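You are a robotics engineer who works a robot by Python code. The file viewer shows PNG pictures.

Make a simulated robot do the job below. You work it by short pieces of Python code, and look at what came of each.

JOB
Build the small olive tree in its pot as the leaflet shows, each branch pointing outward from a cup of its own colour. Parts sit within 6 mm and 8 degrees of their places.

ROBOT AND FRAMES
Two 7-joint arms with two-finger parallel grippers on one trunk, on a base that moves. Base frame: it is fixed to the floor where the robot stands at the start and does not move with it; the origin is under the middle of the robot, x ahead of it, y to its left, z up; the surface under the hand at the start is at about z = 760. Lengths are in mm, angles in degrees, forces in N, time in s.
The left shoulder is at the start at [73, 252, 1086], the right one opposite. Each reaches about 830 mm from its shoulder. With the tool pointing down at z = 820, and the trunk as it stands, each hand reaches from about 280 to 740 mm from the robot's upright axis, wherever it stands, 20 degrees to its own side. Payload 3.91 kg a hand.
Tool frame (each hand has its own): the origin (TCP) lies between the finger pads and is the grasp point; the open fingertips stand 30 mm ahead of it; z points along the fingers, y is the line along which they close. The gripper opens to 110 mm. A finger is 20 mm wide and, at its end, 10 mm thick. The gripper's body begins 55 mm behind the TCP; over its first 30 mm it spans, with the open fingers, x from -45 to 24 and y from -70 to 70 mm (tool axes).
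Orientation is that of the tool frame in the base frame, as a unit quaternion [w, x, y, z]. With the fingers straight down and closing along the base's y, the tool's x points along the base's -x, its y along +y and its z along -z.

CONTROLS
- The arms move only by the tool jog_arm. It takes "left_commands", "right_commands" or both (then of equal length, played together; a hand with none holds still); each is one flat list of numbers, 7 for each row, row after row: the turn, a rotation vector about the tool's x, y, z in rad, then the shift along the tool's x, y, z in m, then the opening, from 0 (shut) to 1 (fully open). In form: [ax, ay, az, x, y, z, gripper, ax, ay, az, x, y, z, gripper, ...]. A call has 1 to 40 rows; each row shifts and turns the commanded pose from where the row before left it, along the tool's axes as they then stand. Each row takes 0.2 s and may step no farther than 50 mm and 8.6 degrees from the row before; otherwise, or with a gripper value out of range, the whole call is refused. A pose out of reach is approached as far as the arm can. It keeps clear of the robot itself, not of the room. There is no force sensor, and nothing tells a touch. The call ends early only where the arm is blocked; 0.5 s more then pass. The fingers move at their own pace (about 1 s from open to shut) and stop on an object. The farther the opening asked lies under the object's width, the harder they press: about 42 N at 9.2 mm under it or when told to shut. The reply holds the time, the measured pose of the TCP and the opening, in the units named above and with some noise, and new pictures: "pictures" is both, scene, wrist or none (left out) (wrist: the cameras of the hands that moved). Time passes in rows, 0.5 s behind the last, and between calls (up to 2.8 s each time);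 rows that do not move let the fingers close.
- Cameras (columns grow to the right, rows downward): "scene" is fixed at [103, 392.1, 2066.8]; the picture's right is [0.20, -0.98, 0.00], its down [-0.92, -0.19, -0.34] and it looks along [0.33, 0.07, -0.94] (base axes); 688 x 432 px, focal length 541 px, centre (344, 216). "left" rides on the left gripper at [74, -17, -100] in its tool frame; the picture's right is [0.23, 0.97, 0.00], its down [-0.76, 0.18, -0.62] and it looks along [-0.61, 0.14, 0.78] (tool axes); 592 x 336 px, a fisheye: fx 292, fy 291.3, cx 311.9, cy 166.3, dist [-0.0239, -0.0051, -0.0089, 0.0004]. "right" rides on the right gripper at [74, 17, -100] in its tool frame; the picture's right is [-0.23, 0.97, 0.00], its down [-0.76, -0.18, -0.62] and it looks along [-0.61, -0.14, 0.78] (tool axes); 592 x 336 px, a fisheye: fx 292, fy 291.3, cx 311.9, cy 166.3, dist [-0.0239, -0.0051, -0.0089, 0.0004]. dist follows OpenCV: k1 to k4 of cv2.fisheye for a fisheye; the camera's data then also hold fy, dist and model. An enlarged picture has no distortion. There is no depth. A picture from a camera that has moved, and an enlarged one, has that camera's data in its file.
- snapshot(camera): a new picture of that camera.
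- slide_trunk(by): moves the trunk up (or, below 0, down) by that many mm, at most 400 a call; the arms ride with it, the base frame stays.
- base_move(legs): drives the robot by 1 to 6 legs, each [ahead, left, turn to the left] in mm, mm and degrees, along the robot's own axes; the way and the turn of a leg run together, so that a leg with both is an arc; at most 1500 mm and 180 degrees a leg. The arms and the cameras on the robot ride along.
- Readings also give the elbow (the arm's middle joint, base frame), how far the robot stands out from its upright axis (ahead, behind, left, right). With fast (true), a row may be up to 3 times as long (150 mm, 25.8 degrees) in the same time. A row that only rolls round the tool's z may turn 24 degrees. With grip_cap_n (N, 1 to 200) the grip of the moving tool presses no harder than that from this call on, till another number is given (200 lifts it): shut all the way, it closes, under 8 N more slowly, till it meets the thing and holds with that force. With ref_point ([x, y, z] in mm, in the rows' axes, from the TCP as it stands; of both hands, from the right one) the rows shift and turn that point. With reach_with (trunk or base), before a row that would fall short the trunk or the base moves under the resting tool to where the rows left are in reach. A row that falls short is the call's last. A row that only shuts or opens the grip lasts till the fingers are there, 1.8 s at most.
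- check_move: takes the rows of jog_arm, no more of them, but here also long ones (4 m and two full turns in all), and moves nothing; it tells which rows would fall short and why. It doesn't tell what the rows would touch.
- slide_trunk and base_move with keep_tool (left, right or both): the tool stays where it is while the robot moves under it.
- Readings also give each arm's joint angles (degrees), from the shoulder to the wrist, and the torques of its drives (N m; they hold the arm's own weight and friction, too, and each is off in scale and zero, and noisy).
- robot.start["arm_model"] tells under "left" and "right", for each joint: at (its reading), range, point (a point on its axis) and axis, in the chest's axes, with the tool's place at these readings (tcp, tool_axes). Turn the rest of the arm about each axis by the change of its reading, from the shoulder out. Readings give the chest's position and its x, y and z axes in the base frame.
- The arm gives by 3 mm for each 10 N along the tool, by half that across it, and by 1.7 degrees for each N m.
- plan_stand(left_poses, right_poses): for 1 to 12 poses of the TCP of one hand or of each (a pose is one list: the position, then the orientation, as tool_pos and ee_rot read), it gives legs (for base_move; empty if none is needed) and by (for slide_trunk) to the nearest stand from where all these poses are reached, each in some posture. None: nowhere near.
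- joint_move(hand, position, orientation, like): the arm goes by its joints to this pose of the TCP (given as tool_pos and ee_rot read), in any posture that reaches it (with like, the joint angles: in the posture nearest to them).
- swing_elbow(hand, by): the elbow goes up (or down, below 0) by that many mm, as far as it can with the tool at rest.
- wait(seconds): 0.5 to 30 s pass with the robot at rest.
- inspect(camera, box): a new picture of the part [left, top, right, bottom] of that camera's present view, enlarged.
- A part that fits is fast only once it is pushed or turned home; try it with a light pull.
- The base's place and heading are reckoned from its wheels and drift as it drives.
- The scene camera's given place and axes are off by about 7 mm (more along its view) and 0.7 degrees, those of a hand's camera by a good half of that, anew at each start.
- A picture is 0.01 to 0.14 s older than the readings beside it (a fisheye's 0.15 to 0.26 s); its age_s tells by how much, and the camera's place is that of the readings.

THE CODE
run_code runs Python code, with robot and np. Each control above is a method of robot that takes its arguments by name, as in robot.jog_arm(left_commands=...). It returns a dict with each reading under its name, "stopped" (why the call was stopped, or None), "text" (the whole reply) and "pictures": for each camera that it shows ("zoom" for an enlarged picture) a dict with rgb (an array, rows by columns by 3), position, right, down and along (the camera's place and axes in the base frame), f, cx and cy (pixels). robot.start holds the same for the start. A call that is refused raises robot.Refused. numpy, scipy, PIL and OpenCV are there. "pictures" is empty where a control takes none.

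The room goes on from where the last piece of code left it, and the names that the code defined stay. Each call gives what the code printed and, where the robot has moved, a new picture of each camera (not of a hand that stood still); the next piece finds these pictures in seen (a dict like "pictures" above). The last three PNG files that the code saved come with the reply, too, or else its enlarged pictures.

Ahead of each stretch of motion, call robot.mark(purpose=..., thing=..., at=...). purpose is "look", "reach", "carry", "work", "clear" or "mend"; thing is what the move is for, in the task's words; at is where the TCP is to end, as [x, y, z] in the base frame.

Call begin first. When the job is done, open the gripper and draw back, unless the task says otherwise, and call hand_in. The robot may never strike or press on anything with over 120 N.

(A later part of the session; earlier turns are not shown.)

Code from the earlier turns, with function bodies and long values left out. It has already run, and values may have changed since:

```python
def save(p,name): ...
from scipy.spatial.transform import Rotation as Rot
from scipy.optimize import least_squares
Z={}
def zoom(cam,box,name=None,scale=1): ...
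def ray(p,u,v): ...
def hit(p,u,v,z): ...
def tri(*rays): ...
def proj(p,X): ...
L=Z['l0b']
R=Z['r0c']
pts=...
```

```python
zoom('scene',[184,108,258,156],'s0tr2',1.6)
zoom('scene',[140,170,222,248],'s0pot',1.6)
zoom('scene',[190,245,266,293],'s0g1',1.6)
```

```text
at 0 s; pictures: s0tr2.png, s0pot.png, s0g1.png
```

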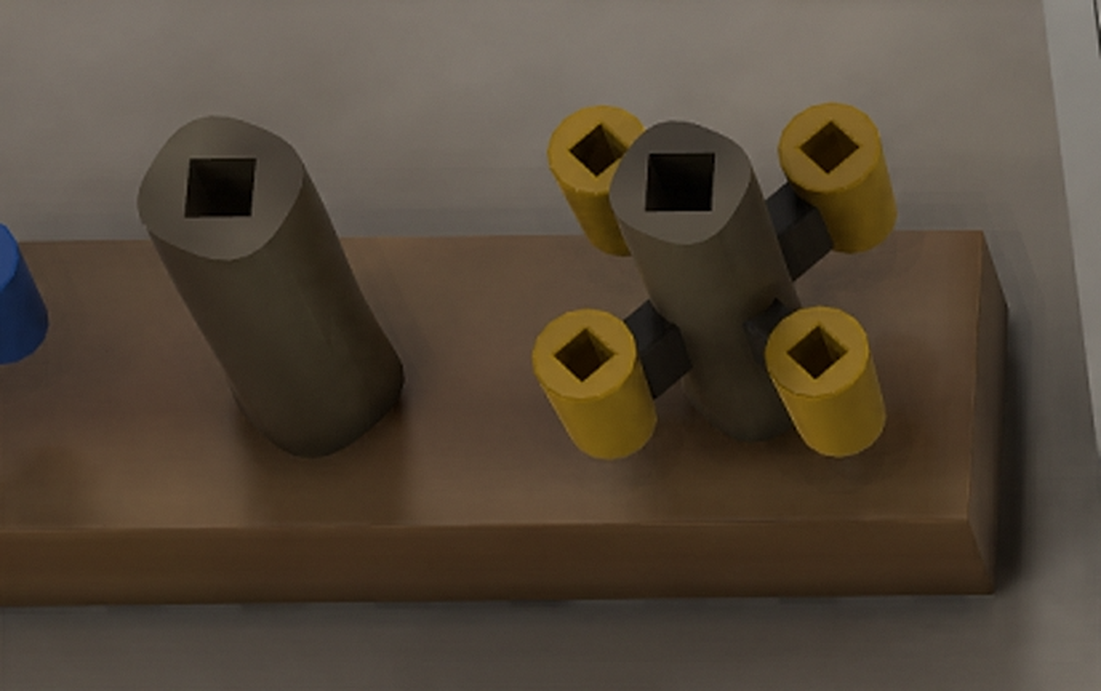

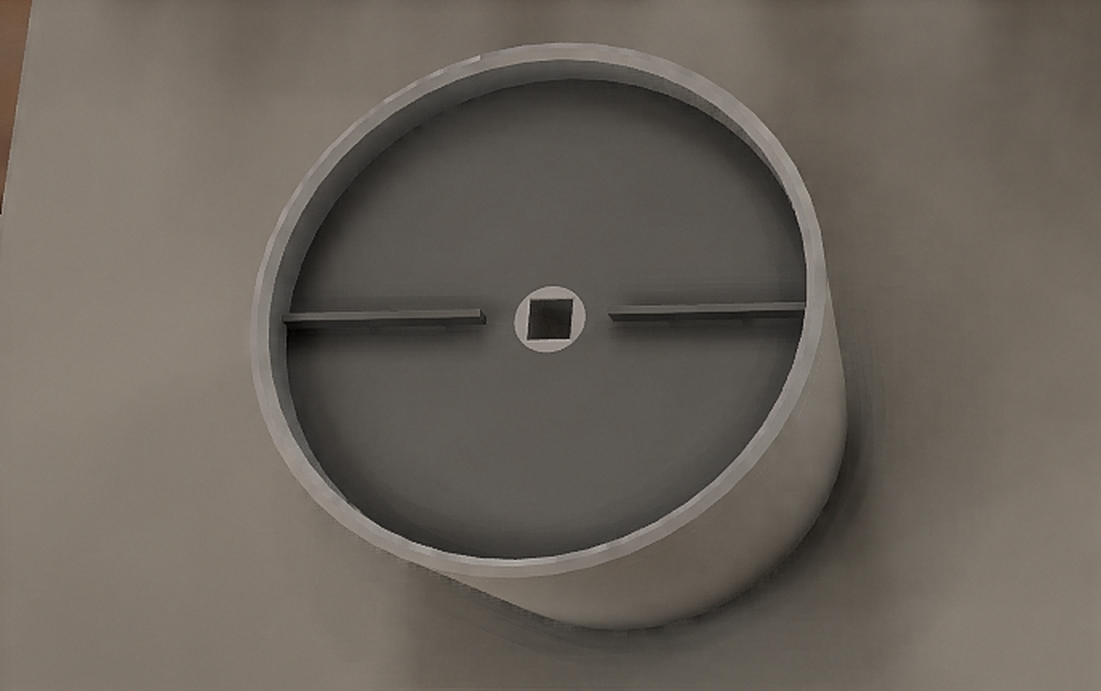

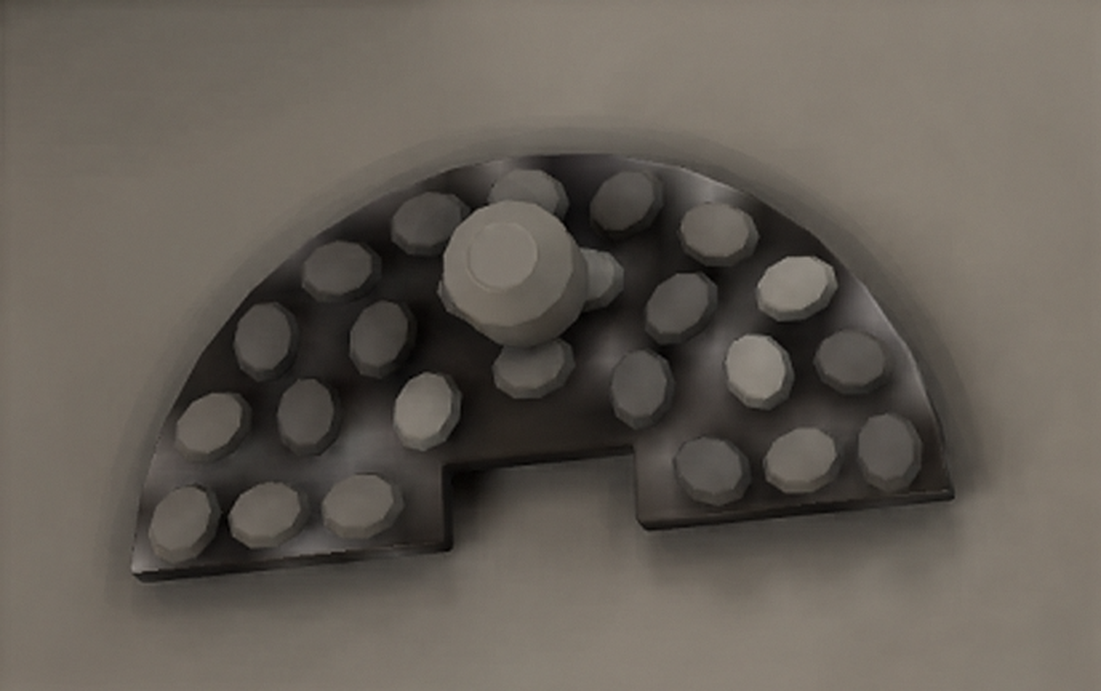

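```python
zoom('scene',[580,125,650,187],'s0g2',1.6)
zoom('left',[465,85,535,155],'l0g1',1.7)
zoom('right',[230,200,280,250],'r0g2',1.5)
```

```text
at 0 s; pictures: s0g2.png, l0g1.png, r0g2.png
```

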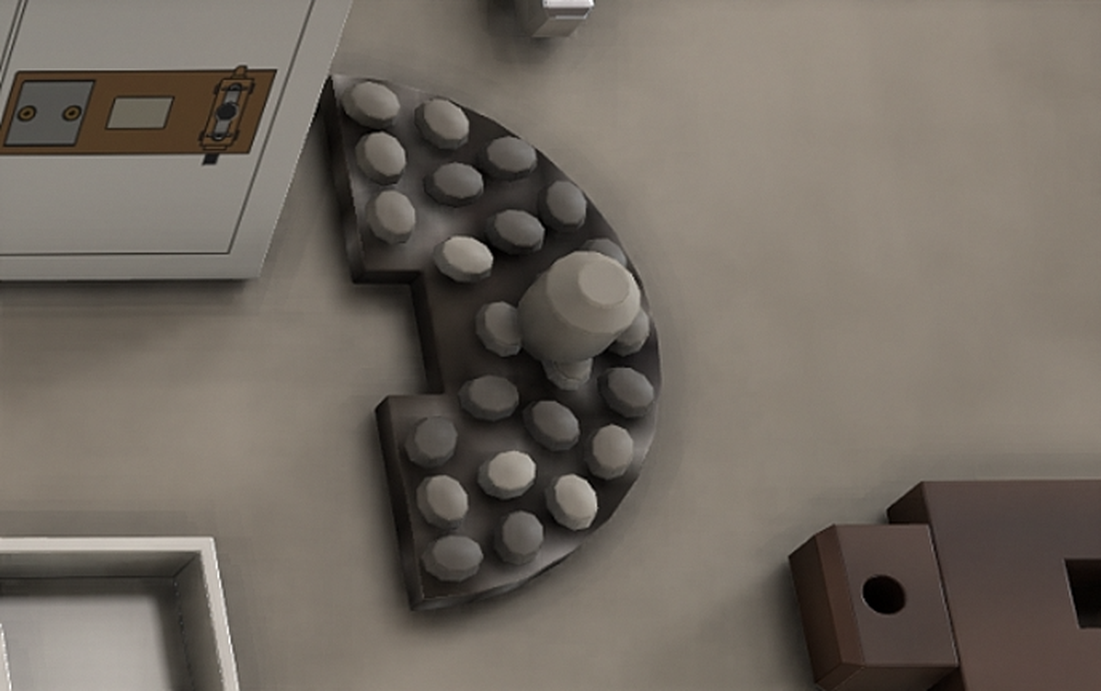

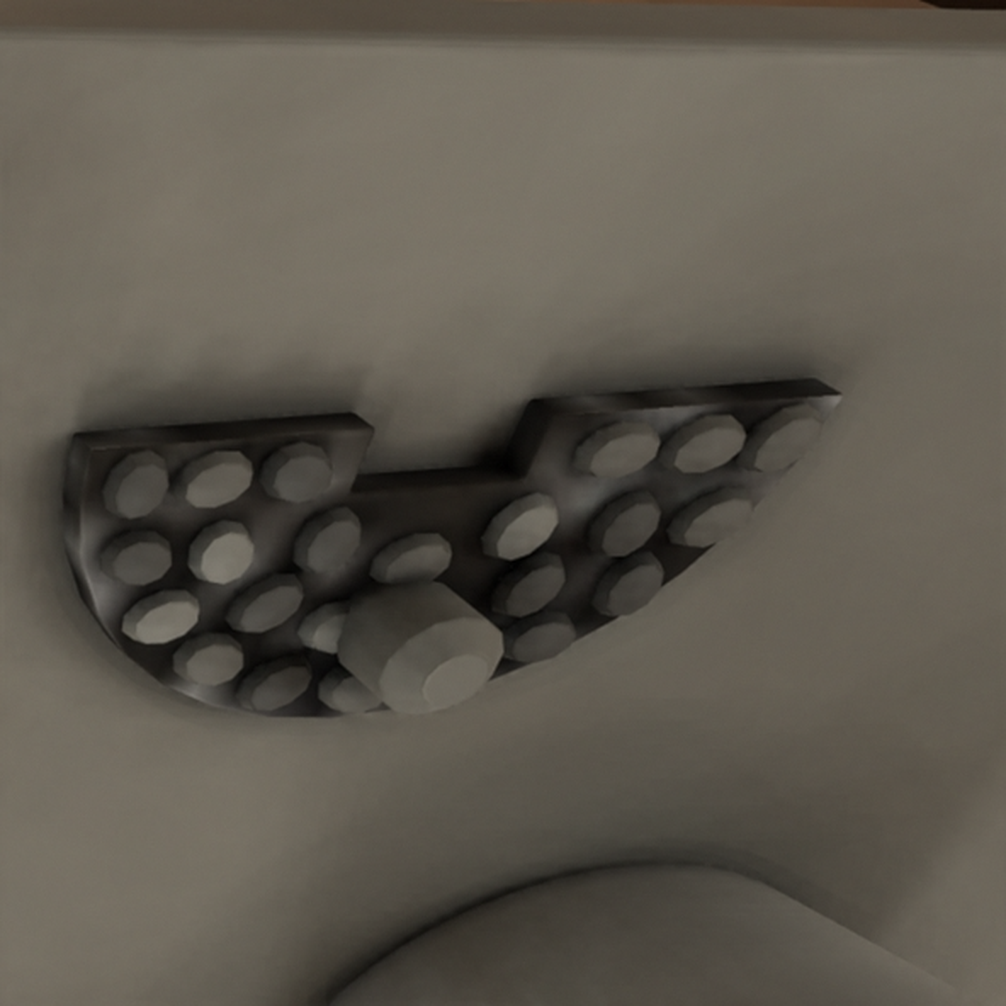

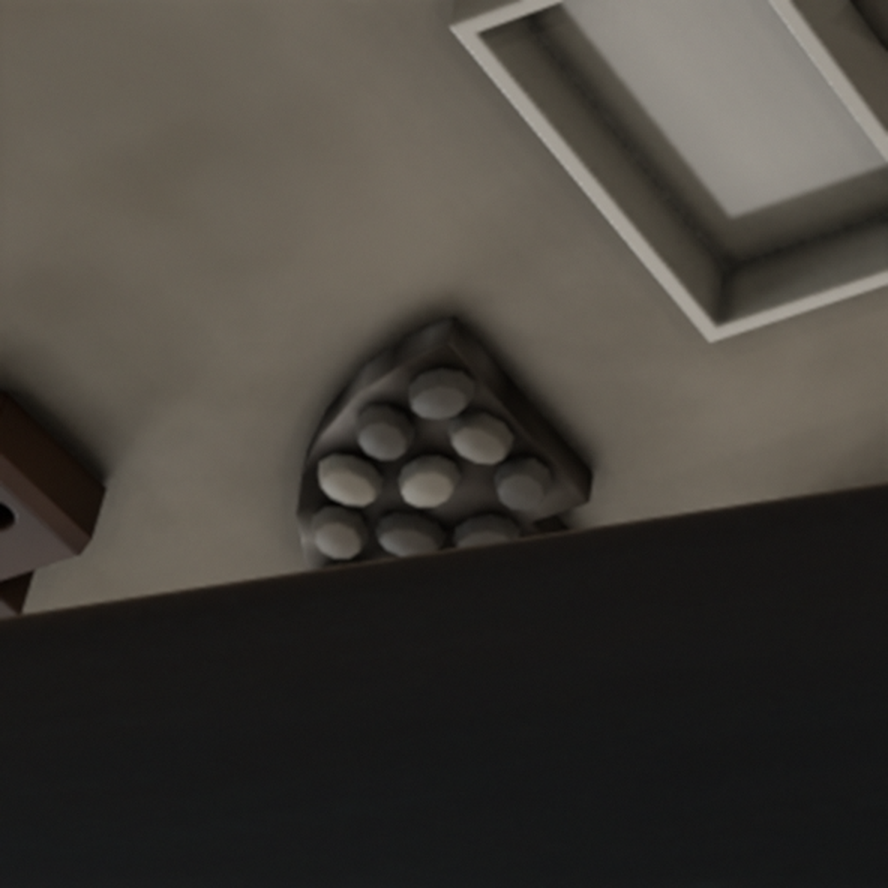

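```python
zoom('scene',[432,160,600,266],'s0ham',1.6)
zoom('right',[240,60,440,230],'r0ham',1.7)
zoom('left',[60,60,230,230],'l0ham',1.7)
```

```text
at 0 s; pictures: s0ham.png, r0ham.png, l0ham.png
```

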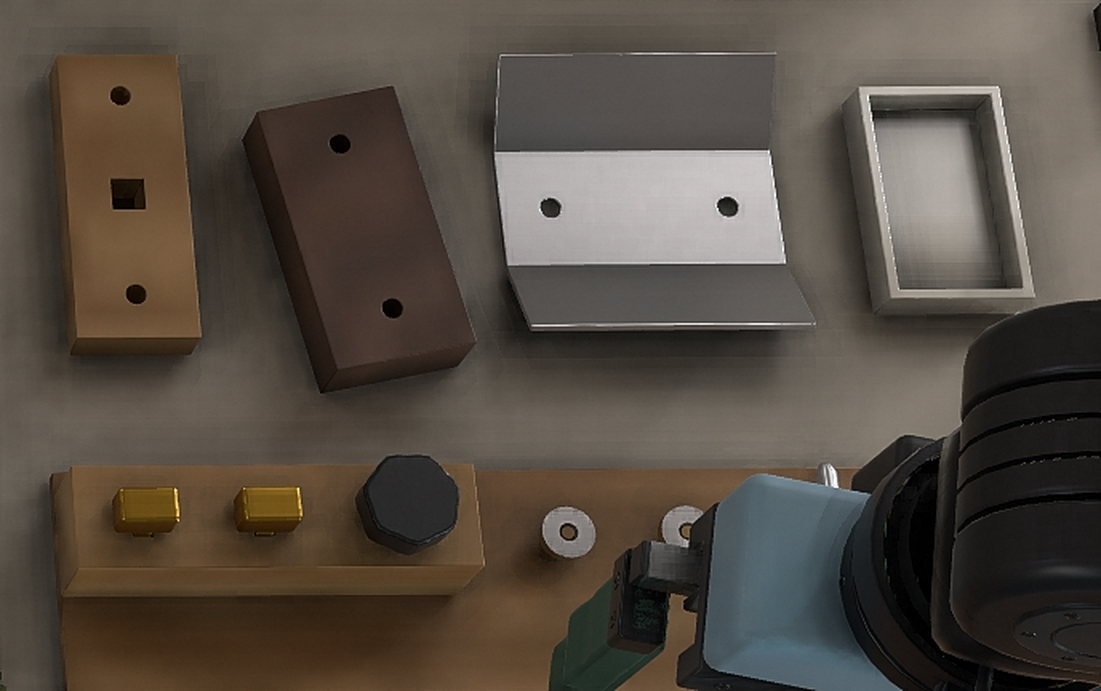

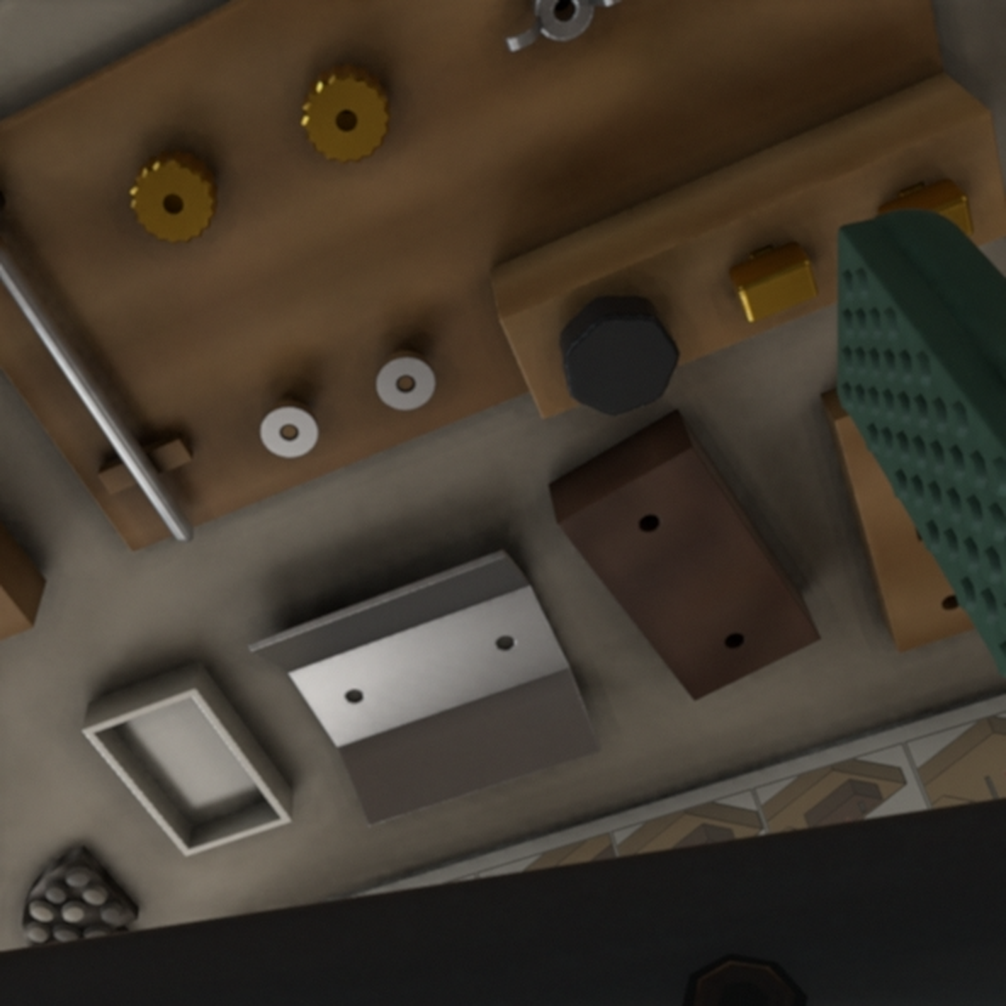

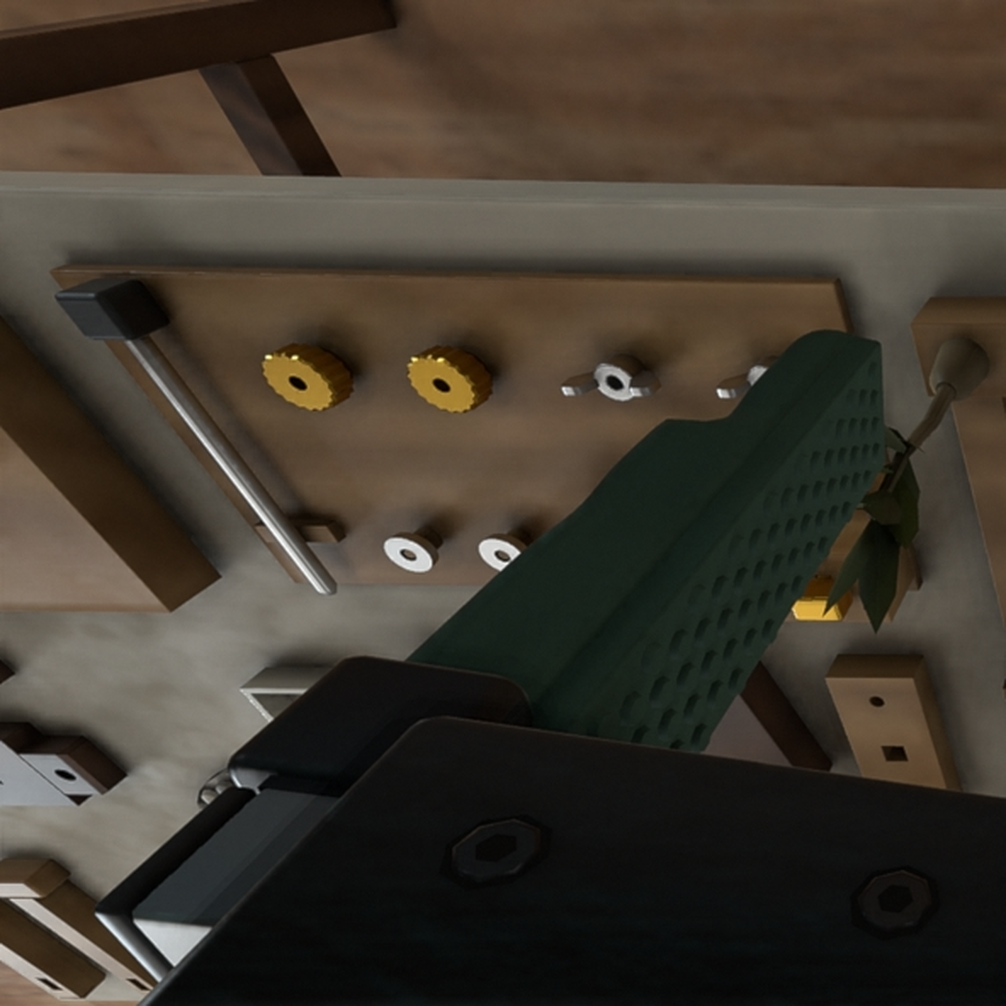

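```python
for i in range(3):
    r=robot.snapshot(camera='left'); print(r.keys()); print(r['text']); p=r['pictures']['left']; print(p['position'].tolist(),p['right'].tolist(),p['along'].tolist())
print(robot.start['text'])
r=robot.check_move(left_commands=[0,0,0,0,0,0,1]); print(r)
```

```text
dict_keys(['stopped', 'text', 'taken', 'pictures'])
taken
[230.6, 355.7, 1167.2] [-0.2288, 0.9735, 0.0004] [0.6072, 0.143, -0.7815]
dict_keys(['stopped', 'text', 'taken', 'pictures'])
taken
[230.6, 355.7, 1167.2] [-0.2288, 0.9735, 0.0004] [0.6072, 0.143, -0.7815]
dict_keys(['stopped', 'text', 'taken', 'pictures'])
taken
[230.6, 355.7, 1167.2] [-0.2288, 0.9735, 0.0004] [0.6072, 0.143, -0.7815]
t: 0.0
left_tool_pos: [305.0, 371.5, 1066.0]
left_ee_rot: [0.0, -0.001, 1.0, 0.0]
left_grip_width: 110.1
left_joint angles: [32.1, 99.5, 31.1, 132.9, 120.1, -106.0, 49.8]
left_joint torques: [5.77, 11.43, 5.56, -3.11, 0.12, -0.01, -0.05]
left_elbow: [96.5, 578.7, 1157.2]
right_tool_pos: [426.5, 61.1, 1092.8]
right_ee_rot: [-0.001, 0.001, 1.0, 0.0]
right_grip_width: 110.1
right_joint angles: [129.3, -1.7, -65.0, 85.1, 97.2, -115.2, 90.4]
right_joint torques: [15.3, 0.44, 7.71, -0.86, 0.2, -0.23, 0.03]
right_elbow: [398.3, -213.6, 1148.5]
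trunk travel left (down, up): [-350.0, 164.0]
robot x, y, heading: [-1.9, 2.4, -0.1]
stands out: [483.0, 306.0, 651.0, 315.0]
chest position: [56.5, 0.3, 1096.5]
chest axes: [[0.8595, 0.0, -0.5112], [0.0, 1.0, 0.0], [0.5112, 0.0, 0.8595]]
{'stopped': None, 'text': 'every row is in reach', 'every row is in reach': '', 'pictures': {}}
at 0 s; pictures: scene
```

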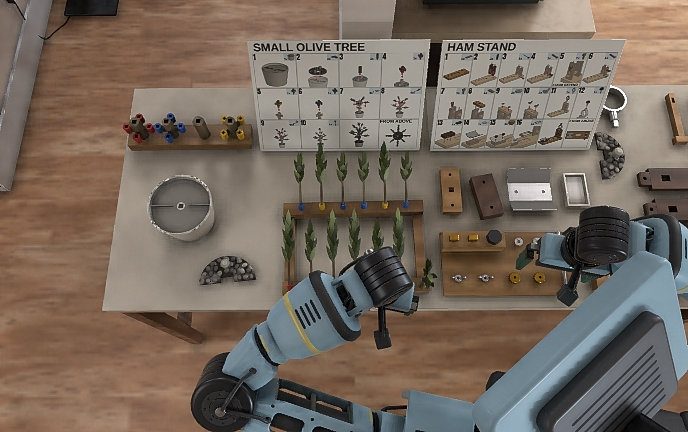

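```python
for k in Z: Z[k].setdefault('ep',0)
OBS=[]  # (name, picname, u, v)
def ob(name,**kw):
    for k,uv in kw.items(): OBS.append((name,k,uv[0],uv[1]))
ob('pothole',s0pot=(549.5,319),l0pot=(432.5,578.5))
ob('ribL_in',s0pot=(481,313),l0pot=(508,593))
ob('redtop',s0tr1=(250.5,198.5),l0tr=(603.5,611.5))
ob('redF',s0tr1=(280.5,412.5),l0tr=(602.5,462))
ob('redL',s0tr1=(136,268),l0tr=(644,521))
ob('redR',s0tr1=(464,263.5),l0tr=(424,522.5))
ob('redB',s0tr1=(319.5,121),l0tr=(470,580.5))
ob('bluF',s0tr1=(736.5,407),l0tr=(289.5,461.5))
ob('bluL',s0tr1=(588,262.5),l0tr=(340,522.5))
ob('blkFLt',s0tr1=(155,540),l0tr=(623,303))
ob('blkFLb',s0tr1=(214,613),l0tr=(577,249))
ob('g1knob',s0g1=(502,255),l0g1=(455,682))
ob('g1L',s0g1=(132,570),l0g1=(842,396))
ob('g1R',s0g1=(952,490),l0g1=(88,449))
ob('g1nR',s0g1=(638,517),l0g1=(374,429))
ob('g1Lb',s0g1=(142,583),l0g1=(816,378))
ob('y0tip',s0c=(995,93),l0b=(747,882),r0c=(430,548))
ob('r1tip',s0c=(828,21),l0b=(958,912),r0c=(528,549))
ob('r0tip',s0b=(554,552),l0b=(554,916),r0c=(233,661))
ob('rackBRt',s0b=(745,497),l0b=(360,854))
ob('rackBRf',s0b=(751,588),l0b=(342,776))
ob('hamA1',s0b=(972.5,538.5),l0b=(107,801.5),l0ham=(877,701.5),s0ham=(135.5,294))
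ob('hamA2',s0b=(963.5,420.5),l0b=(140,898.5),s0ham=(128,194))
ob('hamA3',s0ham=(120,95.5),r0ham=(951,603))
ob('hamB1',s0ham=(392.5,308),r0ham=(649,522.5))
ob('hamB2',s0ham=(339.5,143.5),r0ham=(734.5,640))
ob('hamC1',s0ham=(550.5,207.5),r0ham=(504.5,643))
ob('hamC2',s0ham=(727.5,206.5),r0ham=(353.5,695.5))
ob('wash1',s0ham=(567.5,531.5),r0ham=(405.5,383),l0ham=(501.5,554))
ob('wash2',r0ham=(289.5,432),l0ham=(408.5,554.5))
ob('gold1',r0ham=(346.5,120.5),l0ham=(441.5,385))
ob('gold2',r0ham=(173,203.5),l0ham=(297.5,382.5))
ob('wing1',r0ham=(563,9),l0ham=(614,382.5))
ob('trayFR',s0ham=(1035,297),r0ham=(84,733),l0ham=(241,689),r0g2=(450,28))
ob('trayBR',s0ham=(1000,87),r0ham=(188,854),r0g2=(712,341))
ob('g2p1',s0g2=(510,471),r0g2=(427,485))
ob('g2p2',s0g2=(574,500),r0g2=(346,482))
CAL={c:np.zeros(6) for c in ['scene','left','right']}
EP={0:np.zeros(3)}
PN={}
def cp(p,cal=None,ep=None,pn=None):
    """corrected picture; 'world' = base frame of epoch 0"""
    cal=(cal or CAL)[p['cam']]
    Rc=np.array([p['right'],p['down'],p['along']]).T
    U,_,Vt=np.linalg.svd(Rc); Rc=U@Vt
    pos=np.array(p['position'])+Rc@cal[3:]
    Rc=Rc@Rot.from_rotvec(np.radians(cal[:3])).as_matrix()
    if p['cam']!='scene':
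        e=(ep or EP)[p['ep']]
        Rz=Rot.from_euler('z',e[2],degrees=True).as_matrix(); c=np.array([500,600,0.])
        pos=Rz@(pos-c)+c+np.array([e[0],e[1],0]); Rc=Rz@Rc
    q=dict(p); q['position']=pos; q['right'],q['down'],q['along']=Rc.T
    return q
LM={}
EPFIX={0}
def BA(extra=None,verbose=True,sig=1.0):
    from scipy.sparse import lil_matrix
    cnt={}
    for n,k,u,v in OBS: cnt.setdefault(n,set()).add((Z[k]['cam'],tuple(np.round(Z[k]['position'],0))))
    names=[n for n in cnt if len(cnt[n])>1]
    obs=[o for o in OBS if o[0] in names]
    for n in names:
        if n not in LM: LM[n]=tri(*[ray(cp(Z[k]),u,v) for m,k,u,v in obs if m==n])[0]
    eps=[e for e in EP if e not in EPFIX]
    cams=['scene','left','right']
    x0=np.concatenate([CAL[c] for c in cams]+[EP[e] for e in eps]+[LM[n] for n in names])
    o0=18+3*len(eps); idx={n:i for i,n in enumerate(names)}
    pics={}
    for n,k,u,v in obs: pics.setdefault(k,[]).append((idx[n],u,v))
    pics={k:np.array(v) for k,v in pics.items()}
    def un(x):
        cal={c:x[6*i:6*i+6] for i,c in enumerate(cams)}
        ep=dict(EP); ep.update({e:x[18+3*i:21+3*i] for i,e in enumerate(eps)})
        return cal,ep,x[o0:].reshape(-1,3)
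    def f(x,det=False):
        cal,ep,X=un(x); res=[]; dd=[]
        for k,a in pics.items():
            q=cp(Z[k],cal,ep); P=X[a[:,0].astype(int)]
            uv=np.atleast_2d(proj(q,P)); dep=np.abs((P-q['position'])@q['along'])
            mm=(uv-a[:,1:])/(q['f']*q.get('scale',1))*dep[:,None]
            res.append(mm.ravel()/0.3)
            if det: dd+= [(names[int(i)],k,m) for i,m in zip(a[:,0],mm)]
        if det: return dd
        res.append(cal['scene']/np.array([.5,.5,.5,5,5,9])); res.append(cal['left']/np.array([.3,.3,.3,3,3,3])); res.append(cal['right']/np.array([.3,.3,.3,3,3,3]))
        for e in eps: res.append(ep[e]/np.array([15,15,1.5]))
        if extra: res.append(np.array(extra(cal,ep,{n:X[i] for n,i in idx.items()})))
        return np.concatenate(res)
    s=least_squares(f,x0,loss='soft_l1',f_scale=2.5,x_scale='jac')
    cal,ep,X=un(s.x); CAL.update(cal); EP.update(ep)
    for n,i in idx.items(): LM[n]=X[i]
    dd=f(s.x,True)
    if verbose:
        print('rms mm',np.sqrt(np.mean([m@m for _,_,m in dd]))); print(CAL,EP)
        print('worst',[(n,k,np.round(m,1).tolist()) for n,k,m in sorted(dd,key=lambda t:-t[2]@t[2])[:6]])
    return s
def ex0(cal,ep,X):
    r=[(X[a][2]-X[b][2])/0.2 for a,b in [('redF','redL'),('redR','redL'),('redB','redL'),('bluF','redF'),('y0tip','y0tip'),('r1tip','r0tip'),('hamA1','hamA3'),('hamC1','hamC2'),('g1Lb','blkFLb'),('g2p1','g2p2'),('gold1','gold2')]]
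    return r
s=BA(ex0)
for n in LM: print(n,LM[n])
```

```text
rms mm 0.3637350655644832
{'scene': array([-0.34, -0.02, -0.34,  2.38, -0.33,  9.43]), 'left': array([ 1.04, -0.15, -0.03,  0.82,  1.87, -1.6 ]), 'right': array([ 0.56, -0.31, -0.22, -0.35, -1.57,  0.68])} {0: array([0., 0., 0.])}
worst [('trayBR', 's0ham', [-1.0, -0.1]), ('trayBR', 'r0ham', [-0.7, 0.6]), ('wash1', 's0ham', [0.5, 0.7]), ('blkFLb', 'l0tr', [-0.1, -0.7]), ('y0tip', 'l0b', [-0.2, -0.7]), ('wash1', 'l0ham', [0.4, 0.6])]
pothole [468.48 862.37 844.59]
ribL_in [464.83 878.91 849.71]
redtop [ 660.82 1045.73  846.2 ]
redF [ 632.17 1039.64  822.19]
redL [ 654.26 1074.06  821.75]
redR [ 667.27 1017.46  821.77]
redB [ 689.44 1051.86  821.57]
bluF [649.72 961.15 822.41]
bluL [671.99 995.71 822.  ]
blkFLt [ 621.98 1077.74  775.8 ]
blkFLb [ 616.1  1069.26  762.71]
g1knob [366.33 735.85 792.2 ]
g1L [305.76 788.27 767.88]
g1R [347.25 657.01 768.22]
g1nR [331.71 707.65 767.75]
g1Lb [304.93 787.09 762.57]
y0tip [525.96 397.79 871.17]
r1tip [545.77 455.83 850.9 ]
r0tip [570.57 354.75 850.93]
rackBRt [627.29 294.54 785.14]
rackBRf [595.99 287.71 786.03]
hamA1 [631.84 218.08 776.28]
hamA2 [673.24 226.79 775.13]
hamA3 [714.01 235.81 776.26]
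hamB1 [642.49 122.16 785.75]
hamB2 [707.35 150.09 784.16]
hamC1 [709.49  59.93 758.28]
hamC2 [724.18  -8.9  758.26]
wash1 [566.63  46.33 784.4 ]
wash2 [576.1    2.58 784.83]
gold1 [474.46  47.44 789.44]
gold2 [486.86 -11.18 789.49]
wing1 [460.02 115.01 783.22]
trayFR [ 702.27 -122.89  776.87]
trayBR [ 790.62 -104.83  773.22]
g2p1 [ 826.15 -175.48  766.11]
g2p2 [ 821.7  -190.62  766.11]
at 0 s; pictures: none, as the robot has not moved
```

```python
OBS=[o for o in OBS if o[0]!='blkFLb']
def ex0(cal,ep,X):
    r=[(X[a][2]-X[b][2])/0.2 for a,b in [('redF','redL'),('redR','redL'),('redB','redL'),('bluF','redF'),('r1tip','r0tip'),('hamA1','hamA3'),('hamC1','hamC2'),('g2p1','g2p2'),('gold1','gold2'),('trayFR','trayBR'),('hamB1','hamB2'),('rackBRt','rackBRf')]]
    return r
s=BA(ex0)
for n in LM: print(n,LM[n])
for k in ['s0pot','l0pot','l0tr','r0ham','l0b']: print(k,Z[k]['f'],Z[k]['cx'],Z[k]['cy'],Z[k]['rgb'].shape,Z[k]['along'])
```

```text
rms mm 0.29339612005737253
{'scene': array([ 0.13, -0.02, -0.25,  0.69,  1.75,  5.68]), 'left': array([-0.32,  0.09,  0.19,  0.25, -0.45, -1.3 ]), 'right': array([ 0.04, -0.02,  0.09,  0.67,  1.14,  0.81])} {0: array([0., 0., 0.])}
worst [('trayBR', 's0ham', [-1.0, 0.1]), ('trayBR', 'r0ham', [-0.6, 0.8]), ('wash1', 'l0ham', [0.3, 0.6]), ('wash1', 's0ham', [0.3, 0.6]), ('trayFR', 'r0ham', [-0.4, -0.6]), ('trayFR', 's0ham', [-0.2, -0.6])]
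pothole [474.31 864.5  854.04]
ribL_in [470.58 880.95 859.28]
redtop [ 663.99 1043.94  863.42]
redF [ 635.82 1037.89  839.19]
redL [ 657.82 1072.27  839.1 ]
redR [ 670.66 1015.88  839.1 ]
redB [ 692.83 1050.36  839.1 ]
bluF [653.16 959.8  839.25]
bluL [675.43 994.41 839.09]
blkFLt [ 626.3  1075.87  793.26]
blkFLb [ 616.1  1069.26  762.71]
g1knob [373.45 739.35 797.45]
g1L [313.29 792.03 772.42]
g1R [354.79 660.79 772.04]
g1nR [339.25 711.45 771.83]
g1Lb [312.75 791.91 765.43]
y0tip [532.61 400.54 875.22]
r1tip [552.79 458.87 855.45]
r0tip [577.42 357.36 855.45]
rackBRt [634.05 297.57 791.55]
rackBRf [602.94 290.73 791.54]
hamA1 [639.   221.05 781.64]
hamA2 [679.91 229.83 781.99]
hamA3 [721.6  238.35 781.61]
hamB1 [650.33 124.47 788.9 ]
hamB2 [714.9  152.45 788.89]
hamC1 [717.35  62.12 762.33]
hamC2 [731.92  -6.88 762.31]
wash1 [574.72  48.27 785.28]
wash2 [584.36   4.23 785.28]
gold1 [482.29  49.28 787.97]
gold2 [494.69  -9.63 787.97]
wing1 [467.51 117.63 783.03]
trayFR [ 711.11 -122.01  778.37]
trayBR [ 797.66 -102.87  778.33]
g2p1 [ 834.1  -174.17  770.18]
g2p2 [ 829.55 -189.3   770.18]
s0pot 2997.2 1246.8 254.8 (432, 688, 3) [ 0.33  0.07 -0.94]
l0pot 999.1 -682.5 175.0 (592, 592, 3) [ 0.61  0.14 -0.78]
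l0tr 1401.6 -971.8 -241.3 (592, 592, 3) [ 0.61  0.14 -0.78]
r0ham 775.3 205.1 363.8 (592, 592, 3) [ 0.61 -0.14 -0.78]
l0b 1040.9 504.7 384.1 (592, 592, 3) [ 0.61  0.14 -0.78]
at 0 s; pictures: none, as the robot has not moved
```

```python
zoom('left',[385,110,535,260],'l0fing',1.7)
zoom('right',[400,70,550,220],'r0fing',1.7)
zoom('scene',[505,195,640,315],'s0grip',1.6)
```

```text
at 0 s; pictures: l0fing.png, r0fing.png, s0grip.png
```

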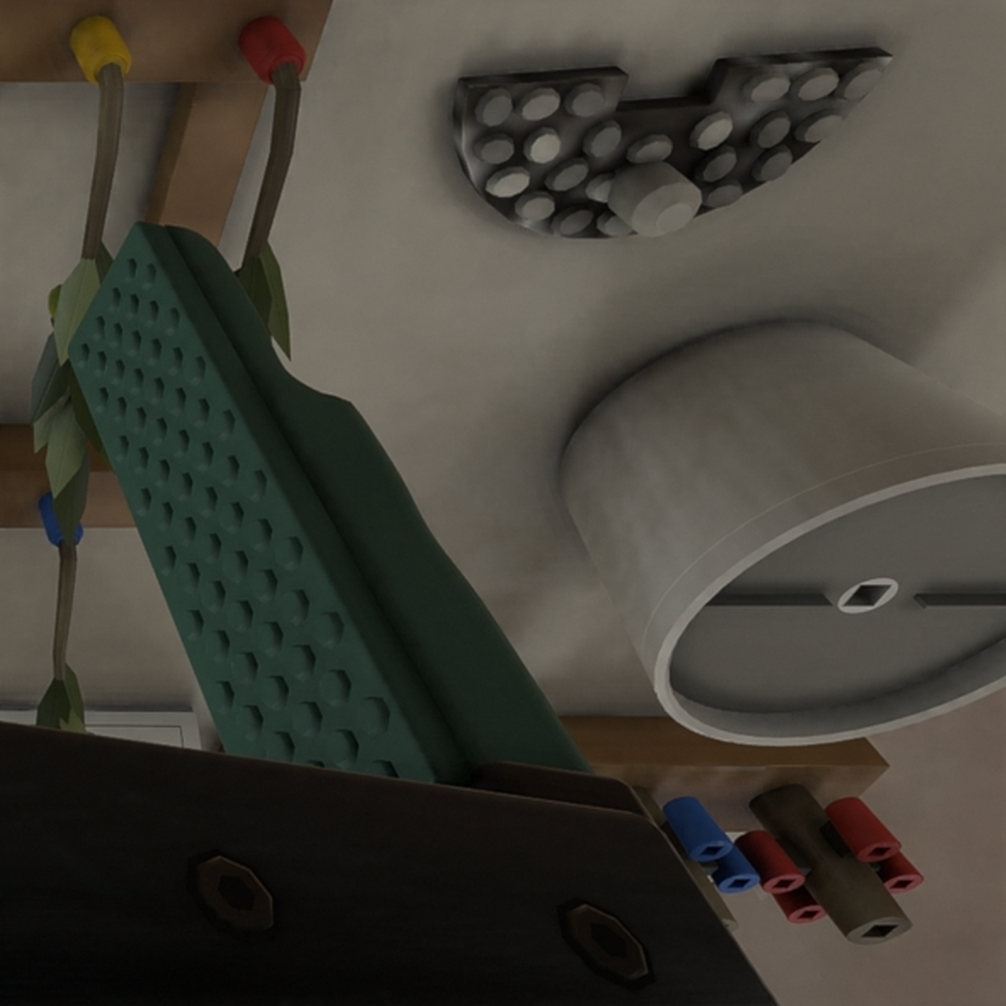

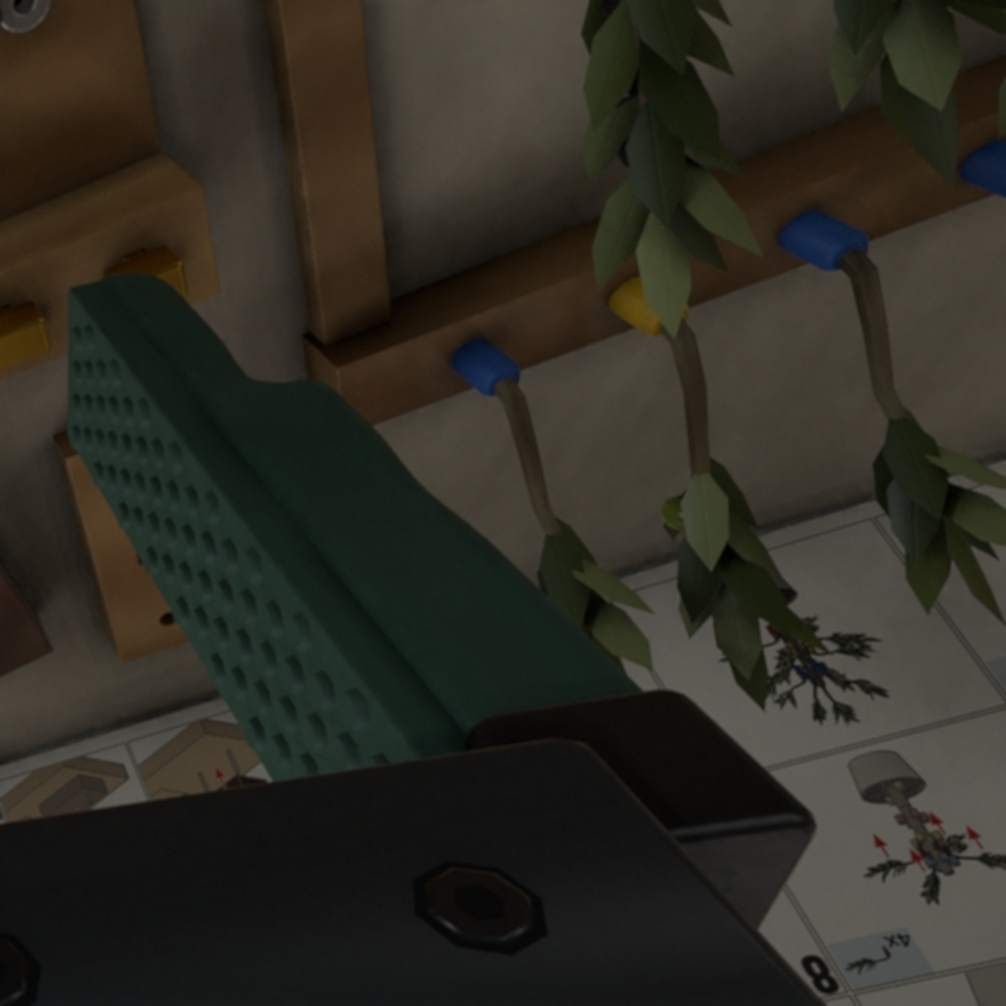

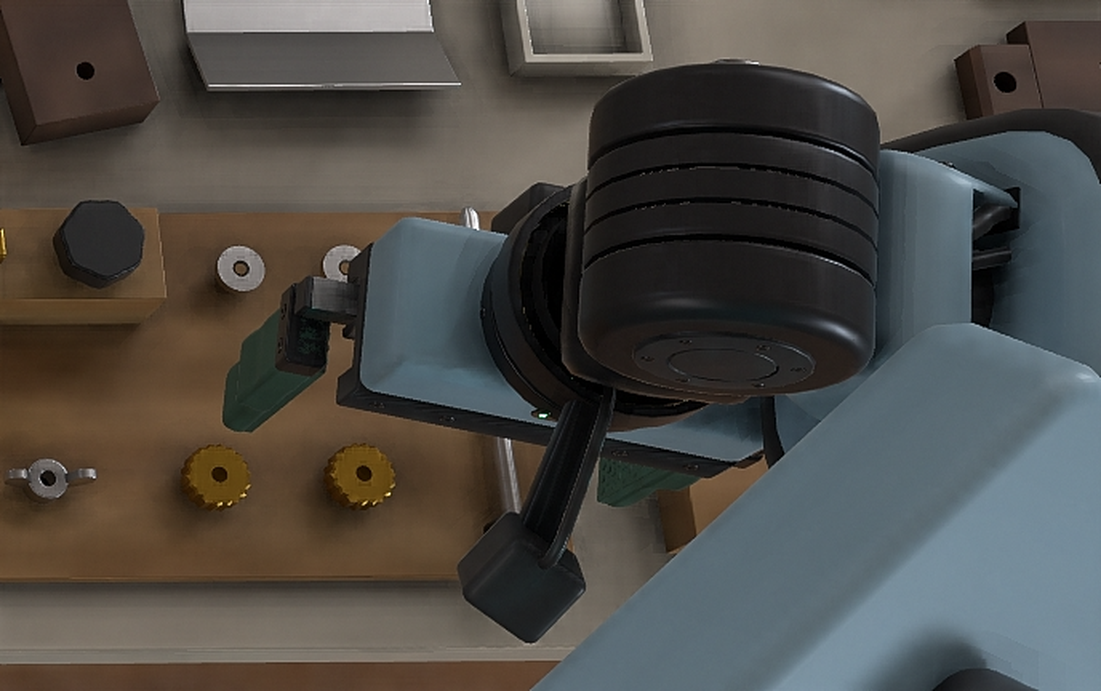

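```python
def q2R(q): return Rot.from_quat([q[1],q[2],q[3],q[0]]).as_matrix()
def R2q(R):
    q=Rot.from_matrix(R).as_quat(); return [float(q[3]),float(q[0]),float(q[1]),float(q[2])]
st=robot.start
# nominal mounts from start
MOUNT={}
for h,sg in (('left',-1),('right',1)):
    p=st['pictures'][h]; Rt=q2R(st[h+'_ee_rot']); 
    am=st['arm_model'][h]; Cx=np.array(st['chest axes']).T
    Rt2=Cx@np.array(am['tool_axes']).T; t2=np.array(st['chest position'])+Cx@np.array(am['tcp'])
    Rc=np.array([p['right'],p['down'],p['along']]).T
    print(h,Rt.T@(p['position']-np.array(st[h+'_tool_pos'])),Rt2.T@(p['position']-t2),t2)
    print(np.array2string(Rt.T@Rc,precision=4));print(np.array2string(Rt2.T@Rc,precision=4))
def toolray(pk,u,v,h,Rt,t):
    o,d=ray(cp(Z[pk]),u,v); return Rt.T@(o-t),Rt.T@d
def pl(o,d,ax,val): return o+d*(val-o[ax])/d[ax]
for h,pk,inner,side in (('left','l0fing',[(136,222),(69,352),(222,750),(437,782)],[(175,226),(215,252),(285,365),(310,390),(350,401),(430,535),(590,772)]),('right','r0fing',[(69,289),(69,441),(273,783),(400,765)],[(140,274),(185,295),(243,372),(320,381),(410,480),(640,690),(680,693),(815,822)])):
    Rt=q2R(st[h+'_ee_rot']); t=np.array(st[h+'_tool_pos'])
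    print(h,[pl(*toolray(pk,*uv,h,Rt,t),1,55) for uv in inner])
    print([pl(*toolray(pk,*uv,h,Rt,t),0,10) for uv in side])
```

```text
left [  74.43  -15.65 -101.2 ] [  75.03  -16.59 -101.02] [ 305.63  372.4  1066.2 ]
[[ 0.2269 -0.7612 -0.6075]
 [ 0.974   0.1771  0.1418]
 [-0.0004 -0.6239  0.7815]]
[[ 0.2278 -0.7611 -0.6073]
 [ 0.9737  0.1781  0.1422]
 [-0.0001 -0.6238  0.7817]]
right [  72.24   18.06 -100.36] [  73.73   17.15 -100.88] [ 428.12   62.   1092.36]
[[-0.2272 -0.7607 -0.6081]
 [ 0.9739 -0.178  -0.1412]
 [-0.0008 -0.6243  0.7812]]
[[-0.2276 -0.7613 -0.6072]
 [ 0.9737 -0.1786 -0.1412]
 [-0.0009 -0.6234  0.7819]]
Traceback (most recent call last):
  File "code16", line 20, in <module>
    print(h,[pl(*toolray(pk,*uv,h,Rt,t),1,55) for uv in inner])
                 ~~~~~~~^^^^^^^^^^^^^^^
  File "code16", line 16, in toolray
    o,d=ray(cp(Z[pk]),u,v); return Rt.T@(o-t),Rt.T@d
            ~~^^^^^^^
  File "code13", line 54, in cp
    e=(ep or EP)[p['ep']]
                 ~^^^^^^
KeyError: 'ep'
at 0 s; pictures: none, as the robot has not moved
```

```python
for k in Z: Z[k].setdefault('ep',0)
CUR={'ep':0}
_zoom0=zoom
def zoom(cam,box,name=None,scale=1):
    z=_zoom0(cam,box,name,scale); z['ep']=CUR['ep']; return z
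def mk(sg):
    a=np.radians(13.15); e=np.radians(38.58)
    r=np.array([sg*np.sin(a),np.cos(a),0]); al=np.array([-np.sin(e)*np.cos(a),sg*np.sin(e)*np.sin(a),np.cos(e)])
    return np.array([r,np.cross(al,r),al]).T, np.array([74.2,-sg*17.2,-100.4])
MOUNT={'left':mk(1),'right':mk(-1)}
def toolof(p):
    Rm,tm=MOUNT[p['cam']]; Rc=np.array([p['right'],p['down'],p['along']]).T
    U,_,Vt=np.linalg.svd(Rc); Rt=U@Vt@Rm.T
    return Rt,np.array(p['position'])-Rt@tm
def toolray(pk,u,v):
    p=dict(Z[pk]); Rt,t=toolof(p); q=cp(p,ep={p['ep']:np.zeros(3)})
    o,d=ray(q,u,v); return Rt.T@(o-t),Rt.T@d
print(toolof(Z['l0fing']),toolof(Z['r0fing']))
for h,pk,inner,side in (('left','l0fing',[(136,222),(69,352),(222,750),(437,782)],[(175,226),(215,252),(285,365),(310,390),(350,401),(430,535),(590,772)]),('right','r0fing',[(69,289),(69,441),(273,783),(400,765)],[(140,274),(185,295),(243,372),(320,381),(410,480),(640,690),(680,693),(815,822)])):
    print(h,np.array([pl(*toolray(pk,*uv),1,55) for uv in inner]))
    print(np.array([pl(*toolray(pk,*uv),0,10) for uv in side]))
print(np.array([pl(*toolray('l0ham',*uv),1,-55) for uv in [(879,343),(886,471),(706,750)]]))
# vertical heights from scene: top & base centres
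def hgt(pk,top,base,zb):
    p=cp(Z[pk]); B=hit(p,*base,zb); o,d=ray(p,*top); return tri((o,d),(B,np.array([0,0,1.])))
for nm,pk,top in (('plain','s0tr2',(221,187)),('yel','s0tr2',(680,182)),('blu','s0tr1',(710,193)),('red','s0tr1',(250.5,198.5))):
    p=cp(Z[pk]); print(nm,[ (z,hit(p,*top,z).round(1).tolist()) for z in (855,863.4,870)])
p=cp(Z['s0tr2']); Y=np.array([hit(p,*uv,839.1) for uv in [(599,149),(829,146),(583,354),(817,352)]]); print(Y,Y.mean(0))
p=cp(Z['s0tr1']); Y=np.array([hit(p,*uv,839.1) for uv in [(768.5,116),(588,262.5),(736.5,407),(916,258)]]); print(Y,Y.mean(0))
print('cup hole',[hit(p,*uv,839.1) for uv in [(262,394),(305,394),(299,431),(256,432)]])
print('trunk hole',[hit(p,*uv,863.4) for uv in [(222,171),(287,170),(278,226),(213,227)]])
print('cup bottom',proj(p,LM['redF']-[0,0,24]),proj(p,LM['redF']-[0,0,26]))
p=cp(Z['s0pot']); print('pot hole',[hit(p,*uv,854) for uv in [(530,299),(573,299),(569,339),(527,340)]])
print('ribs',[hit(p,*uv,859.3) for uv in [(284,318),(481,313),(609,309),(805,306)]])
```

```text
(array([[-1., -0.,  0.],
       [-0.,  1.,  0.],
       [-0.,  0., -1.]]), array([ 304.8 ,  373.04, 1066.83])) (array([[-1.,  0., -0.],
       [ 0.,  1.,  0.],
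       [ 0.,  0., -1.]]), array([ 428.58,   62.04, 1092.82]))
left [[  9.8   55.    28.95]
 [ -9.74  55.    28.37]
 [-10.68  55.   -30.89]
 [  9.64  55.   -47.55]]
[[ 10.    60.18  29.61]
 [ 10.    63.81  25.16]
 [ 10.    63.93   3.61]
 [ 10.    65.18  -0.19]
 [ 10.    69.46  -0.8 ]
 [ 10.    68.59 -20.07]
 [ 10.    69.23 -44.81]]
right [[  8.77  55.    32.18]
 [-12.23  55.    32.43]
 [-11.88  55.   -29.04]
 [  6.46  55.   -44.66]]
[[ 10.    62.21  29.55]
 [ 10.    64.55  22.13]
 [ 10.    63.45   3.75]
 [ 10.    68.65  -0.6 ]
 [ 10.    67.96 -18.22]
 [ 10.    68.94 -44.54]
 [ 10.    70.78 -45.3 ]
 [ 10.    70.7  -56.2 ]]
[[ 17.74 -55.    13.25]
 [ -1.5  -55.    14.29]
 [ -0.95 -55.   -38.61]]
plain [(855, [703.1, 891.2, 855.0]), (863.4, [698.9, 887.7, 863.4]), (870, [695.6, 885.0, 870.0])]
yel [(855, [720.5, 812.6, 855.0]), (863.4, [716.2, 809.7, 863.4]), (870, [712.8, 807.4, 870.0])]
blu [(855, [685.4, 970.0, 855.0]), (863.4, [681.3, 966.0, 863.4]), (870, [678.2, 962.8, 870.0])]
red [(855, [667.9, 1048.5, 855.0]), (863.4, [664.0, 1044.0, 863.4]), (870, [660.9, 1040.4, 870.0])]
[[732.08 834.13 839.1 ]
 [741.03 794.19 839.1 ]
 [691.91 825.52 839.1 ]
 [700.71 785.24 839.1 ]] [716.43 809.77 839.1 ]
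[[710.1  972.32 839.1 ]
 [675.32 994.45 839.1 ]
 [653.21 959.77 839.1 ]
 [688.03 937.88 839.1 ]] [681.67 966.1  839.1 ]
cup hole [array([ 638.63, 1042.28,  839.1 ]), array([ 640.18, 1034.87,  839.1 ]), array([ 633.01, 1033.5 ,  839.1 ]), array([ 631.28, 1040.83,  839.1 ])]
trunk hole [array([ 668.15, 1050.63,  863.4 ]), array([ 670.65, 1039.6 ,  863.4 ]), array([ 659.8 , 1037.48,  863.4 ]), array([ 657.31, 1048.48,  863.4 ])]
cup bottom [328.66 476.24] [332.62 481.48]
pot hole [array([478.76, 871.42, 854.  ]), array([481.12, 860.08, 854.  ]), array([469.86, 857.65, 854.  ]), array([467.28, 868.61, 854.  ])]
ribs [array([458.45, 932.16, 859.3 ]), array([470.58, 880.94, 859.3 ]), array([478.67, 847.7 , 859.3 ]), array([490.22, 796.51, 859.3 ])]
at 0 s; pictures: none, as the robot has not moved
```

```python
zoom('left',[165,78,225,138],'l0tipN',1.3)
zoom('left',[385,120,445,180],'l0tipP',1.3)
zoom('right',[160,120,220,180],'r0tipN',1.3)
```

```text
at 0 s; pictures: l0tipN.png, l0tipP.png, r0tipN.png
```

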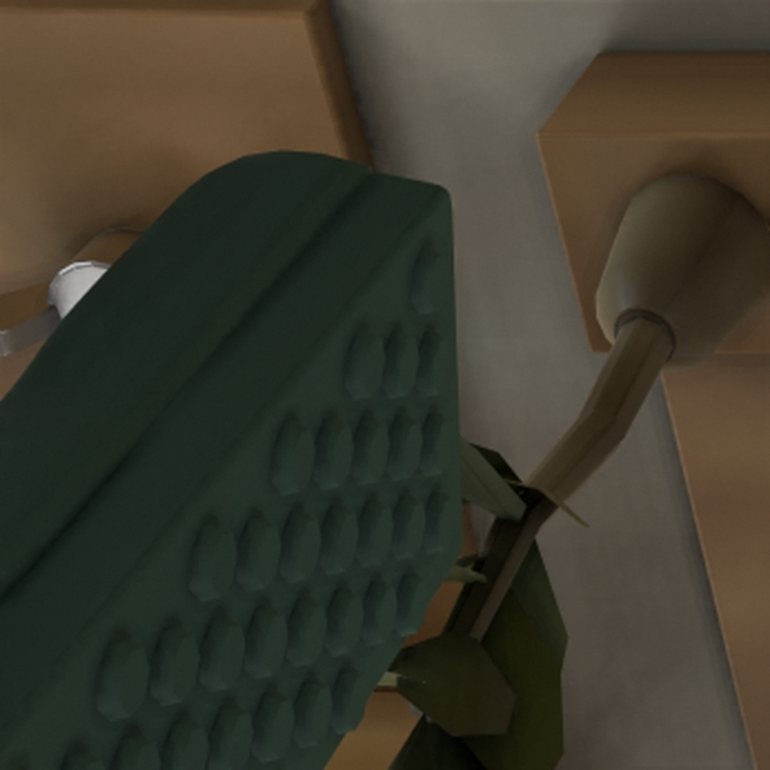

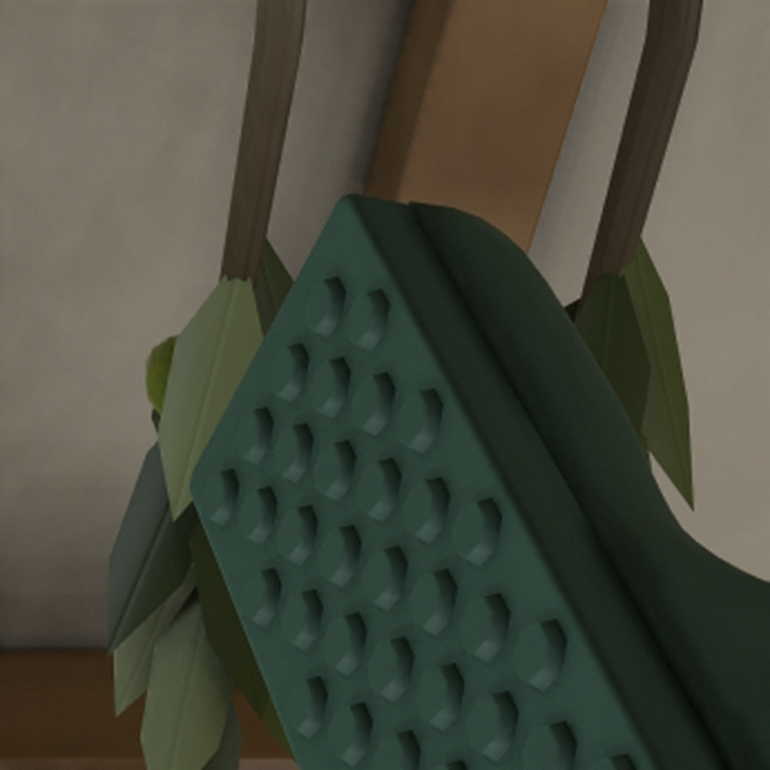

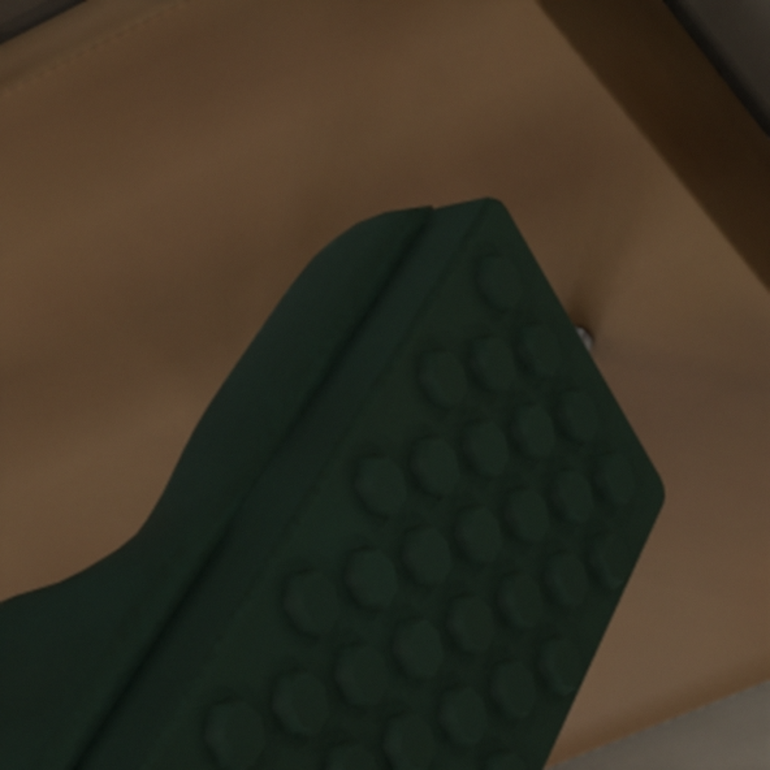

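```python
for pk,uvs in (('l0tipN',[(451,184),(463,556)]),('l0tipP',[(346,192),(190,483)]),('r0tipN',[(499,194),(668,493)]),('r0fing',[(69,289),(69,441)])):
    print(pk,[pl(*toolray(pk,*uv),2,30) for uv in uvs])
for pk,uvs in (('l0ham',[(879,343),(886,471)]),('l0b',[(116,135),(120,372)])):
    print(pk,[pl(*toolray(pk,*uv),2,30) for uv in uvs])
```

```text
l0tipN [array([  9.76, -60.14,  30.  ]), array([-10.78, -60.15,  30.  ])]
l0tipP [array([ 9.46, 55.62, 30.  ]), array([-10.53,  55.61,  30.  ])]
r0tipN [array([ 10.28, -61.6 ,  30.  ]), array([ -9.96, -61.72,  30.  ])]
r0fing [array([ 9.82, 54.38, 30.  ]), array([-10.68,  54.32,  30.  ])]
l0ham [array([  9.3 , -60.53,  30.  ]), array([-11.96, -60.14,  30.  ])]
l0b [array([  9.57, -60.11,  30.  ]), array([-11.8 , -60.42,  30.  ])]
at 0 s; pictures: none, as the robot has not moved
```

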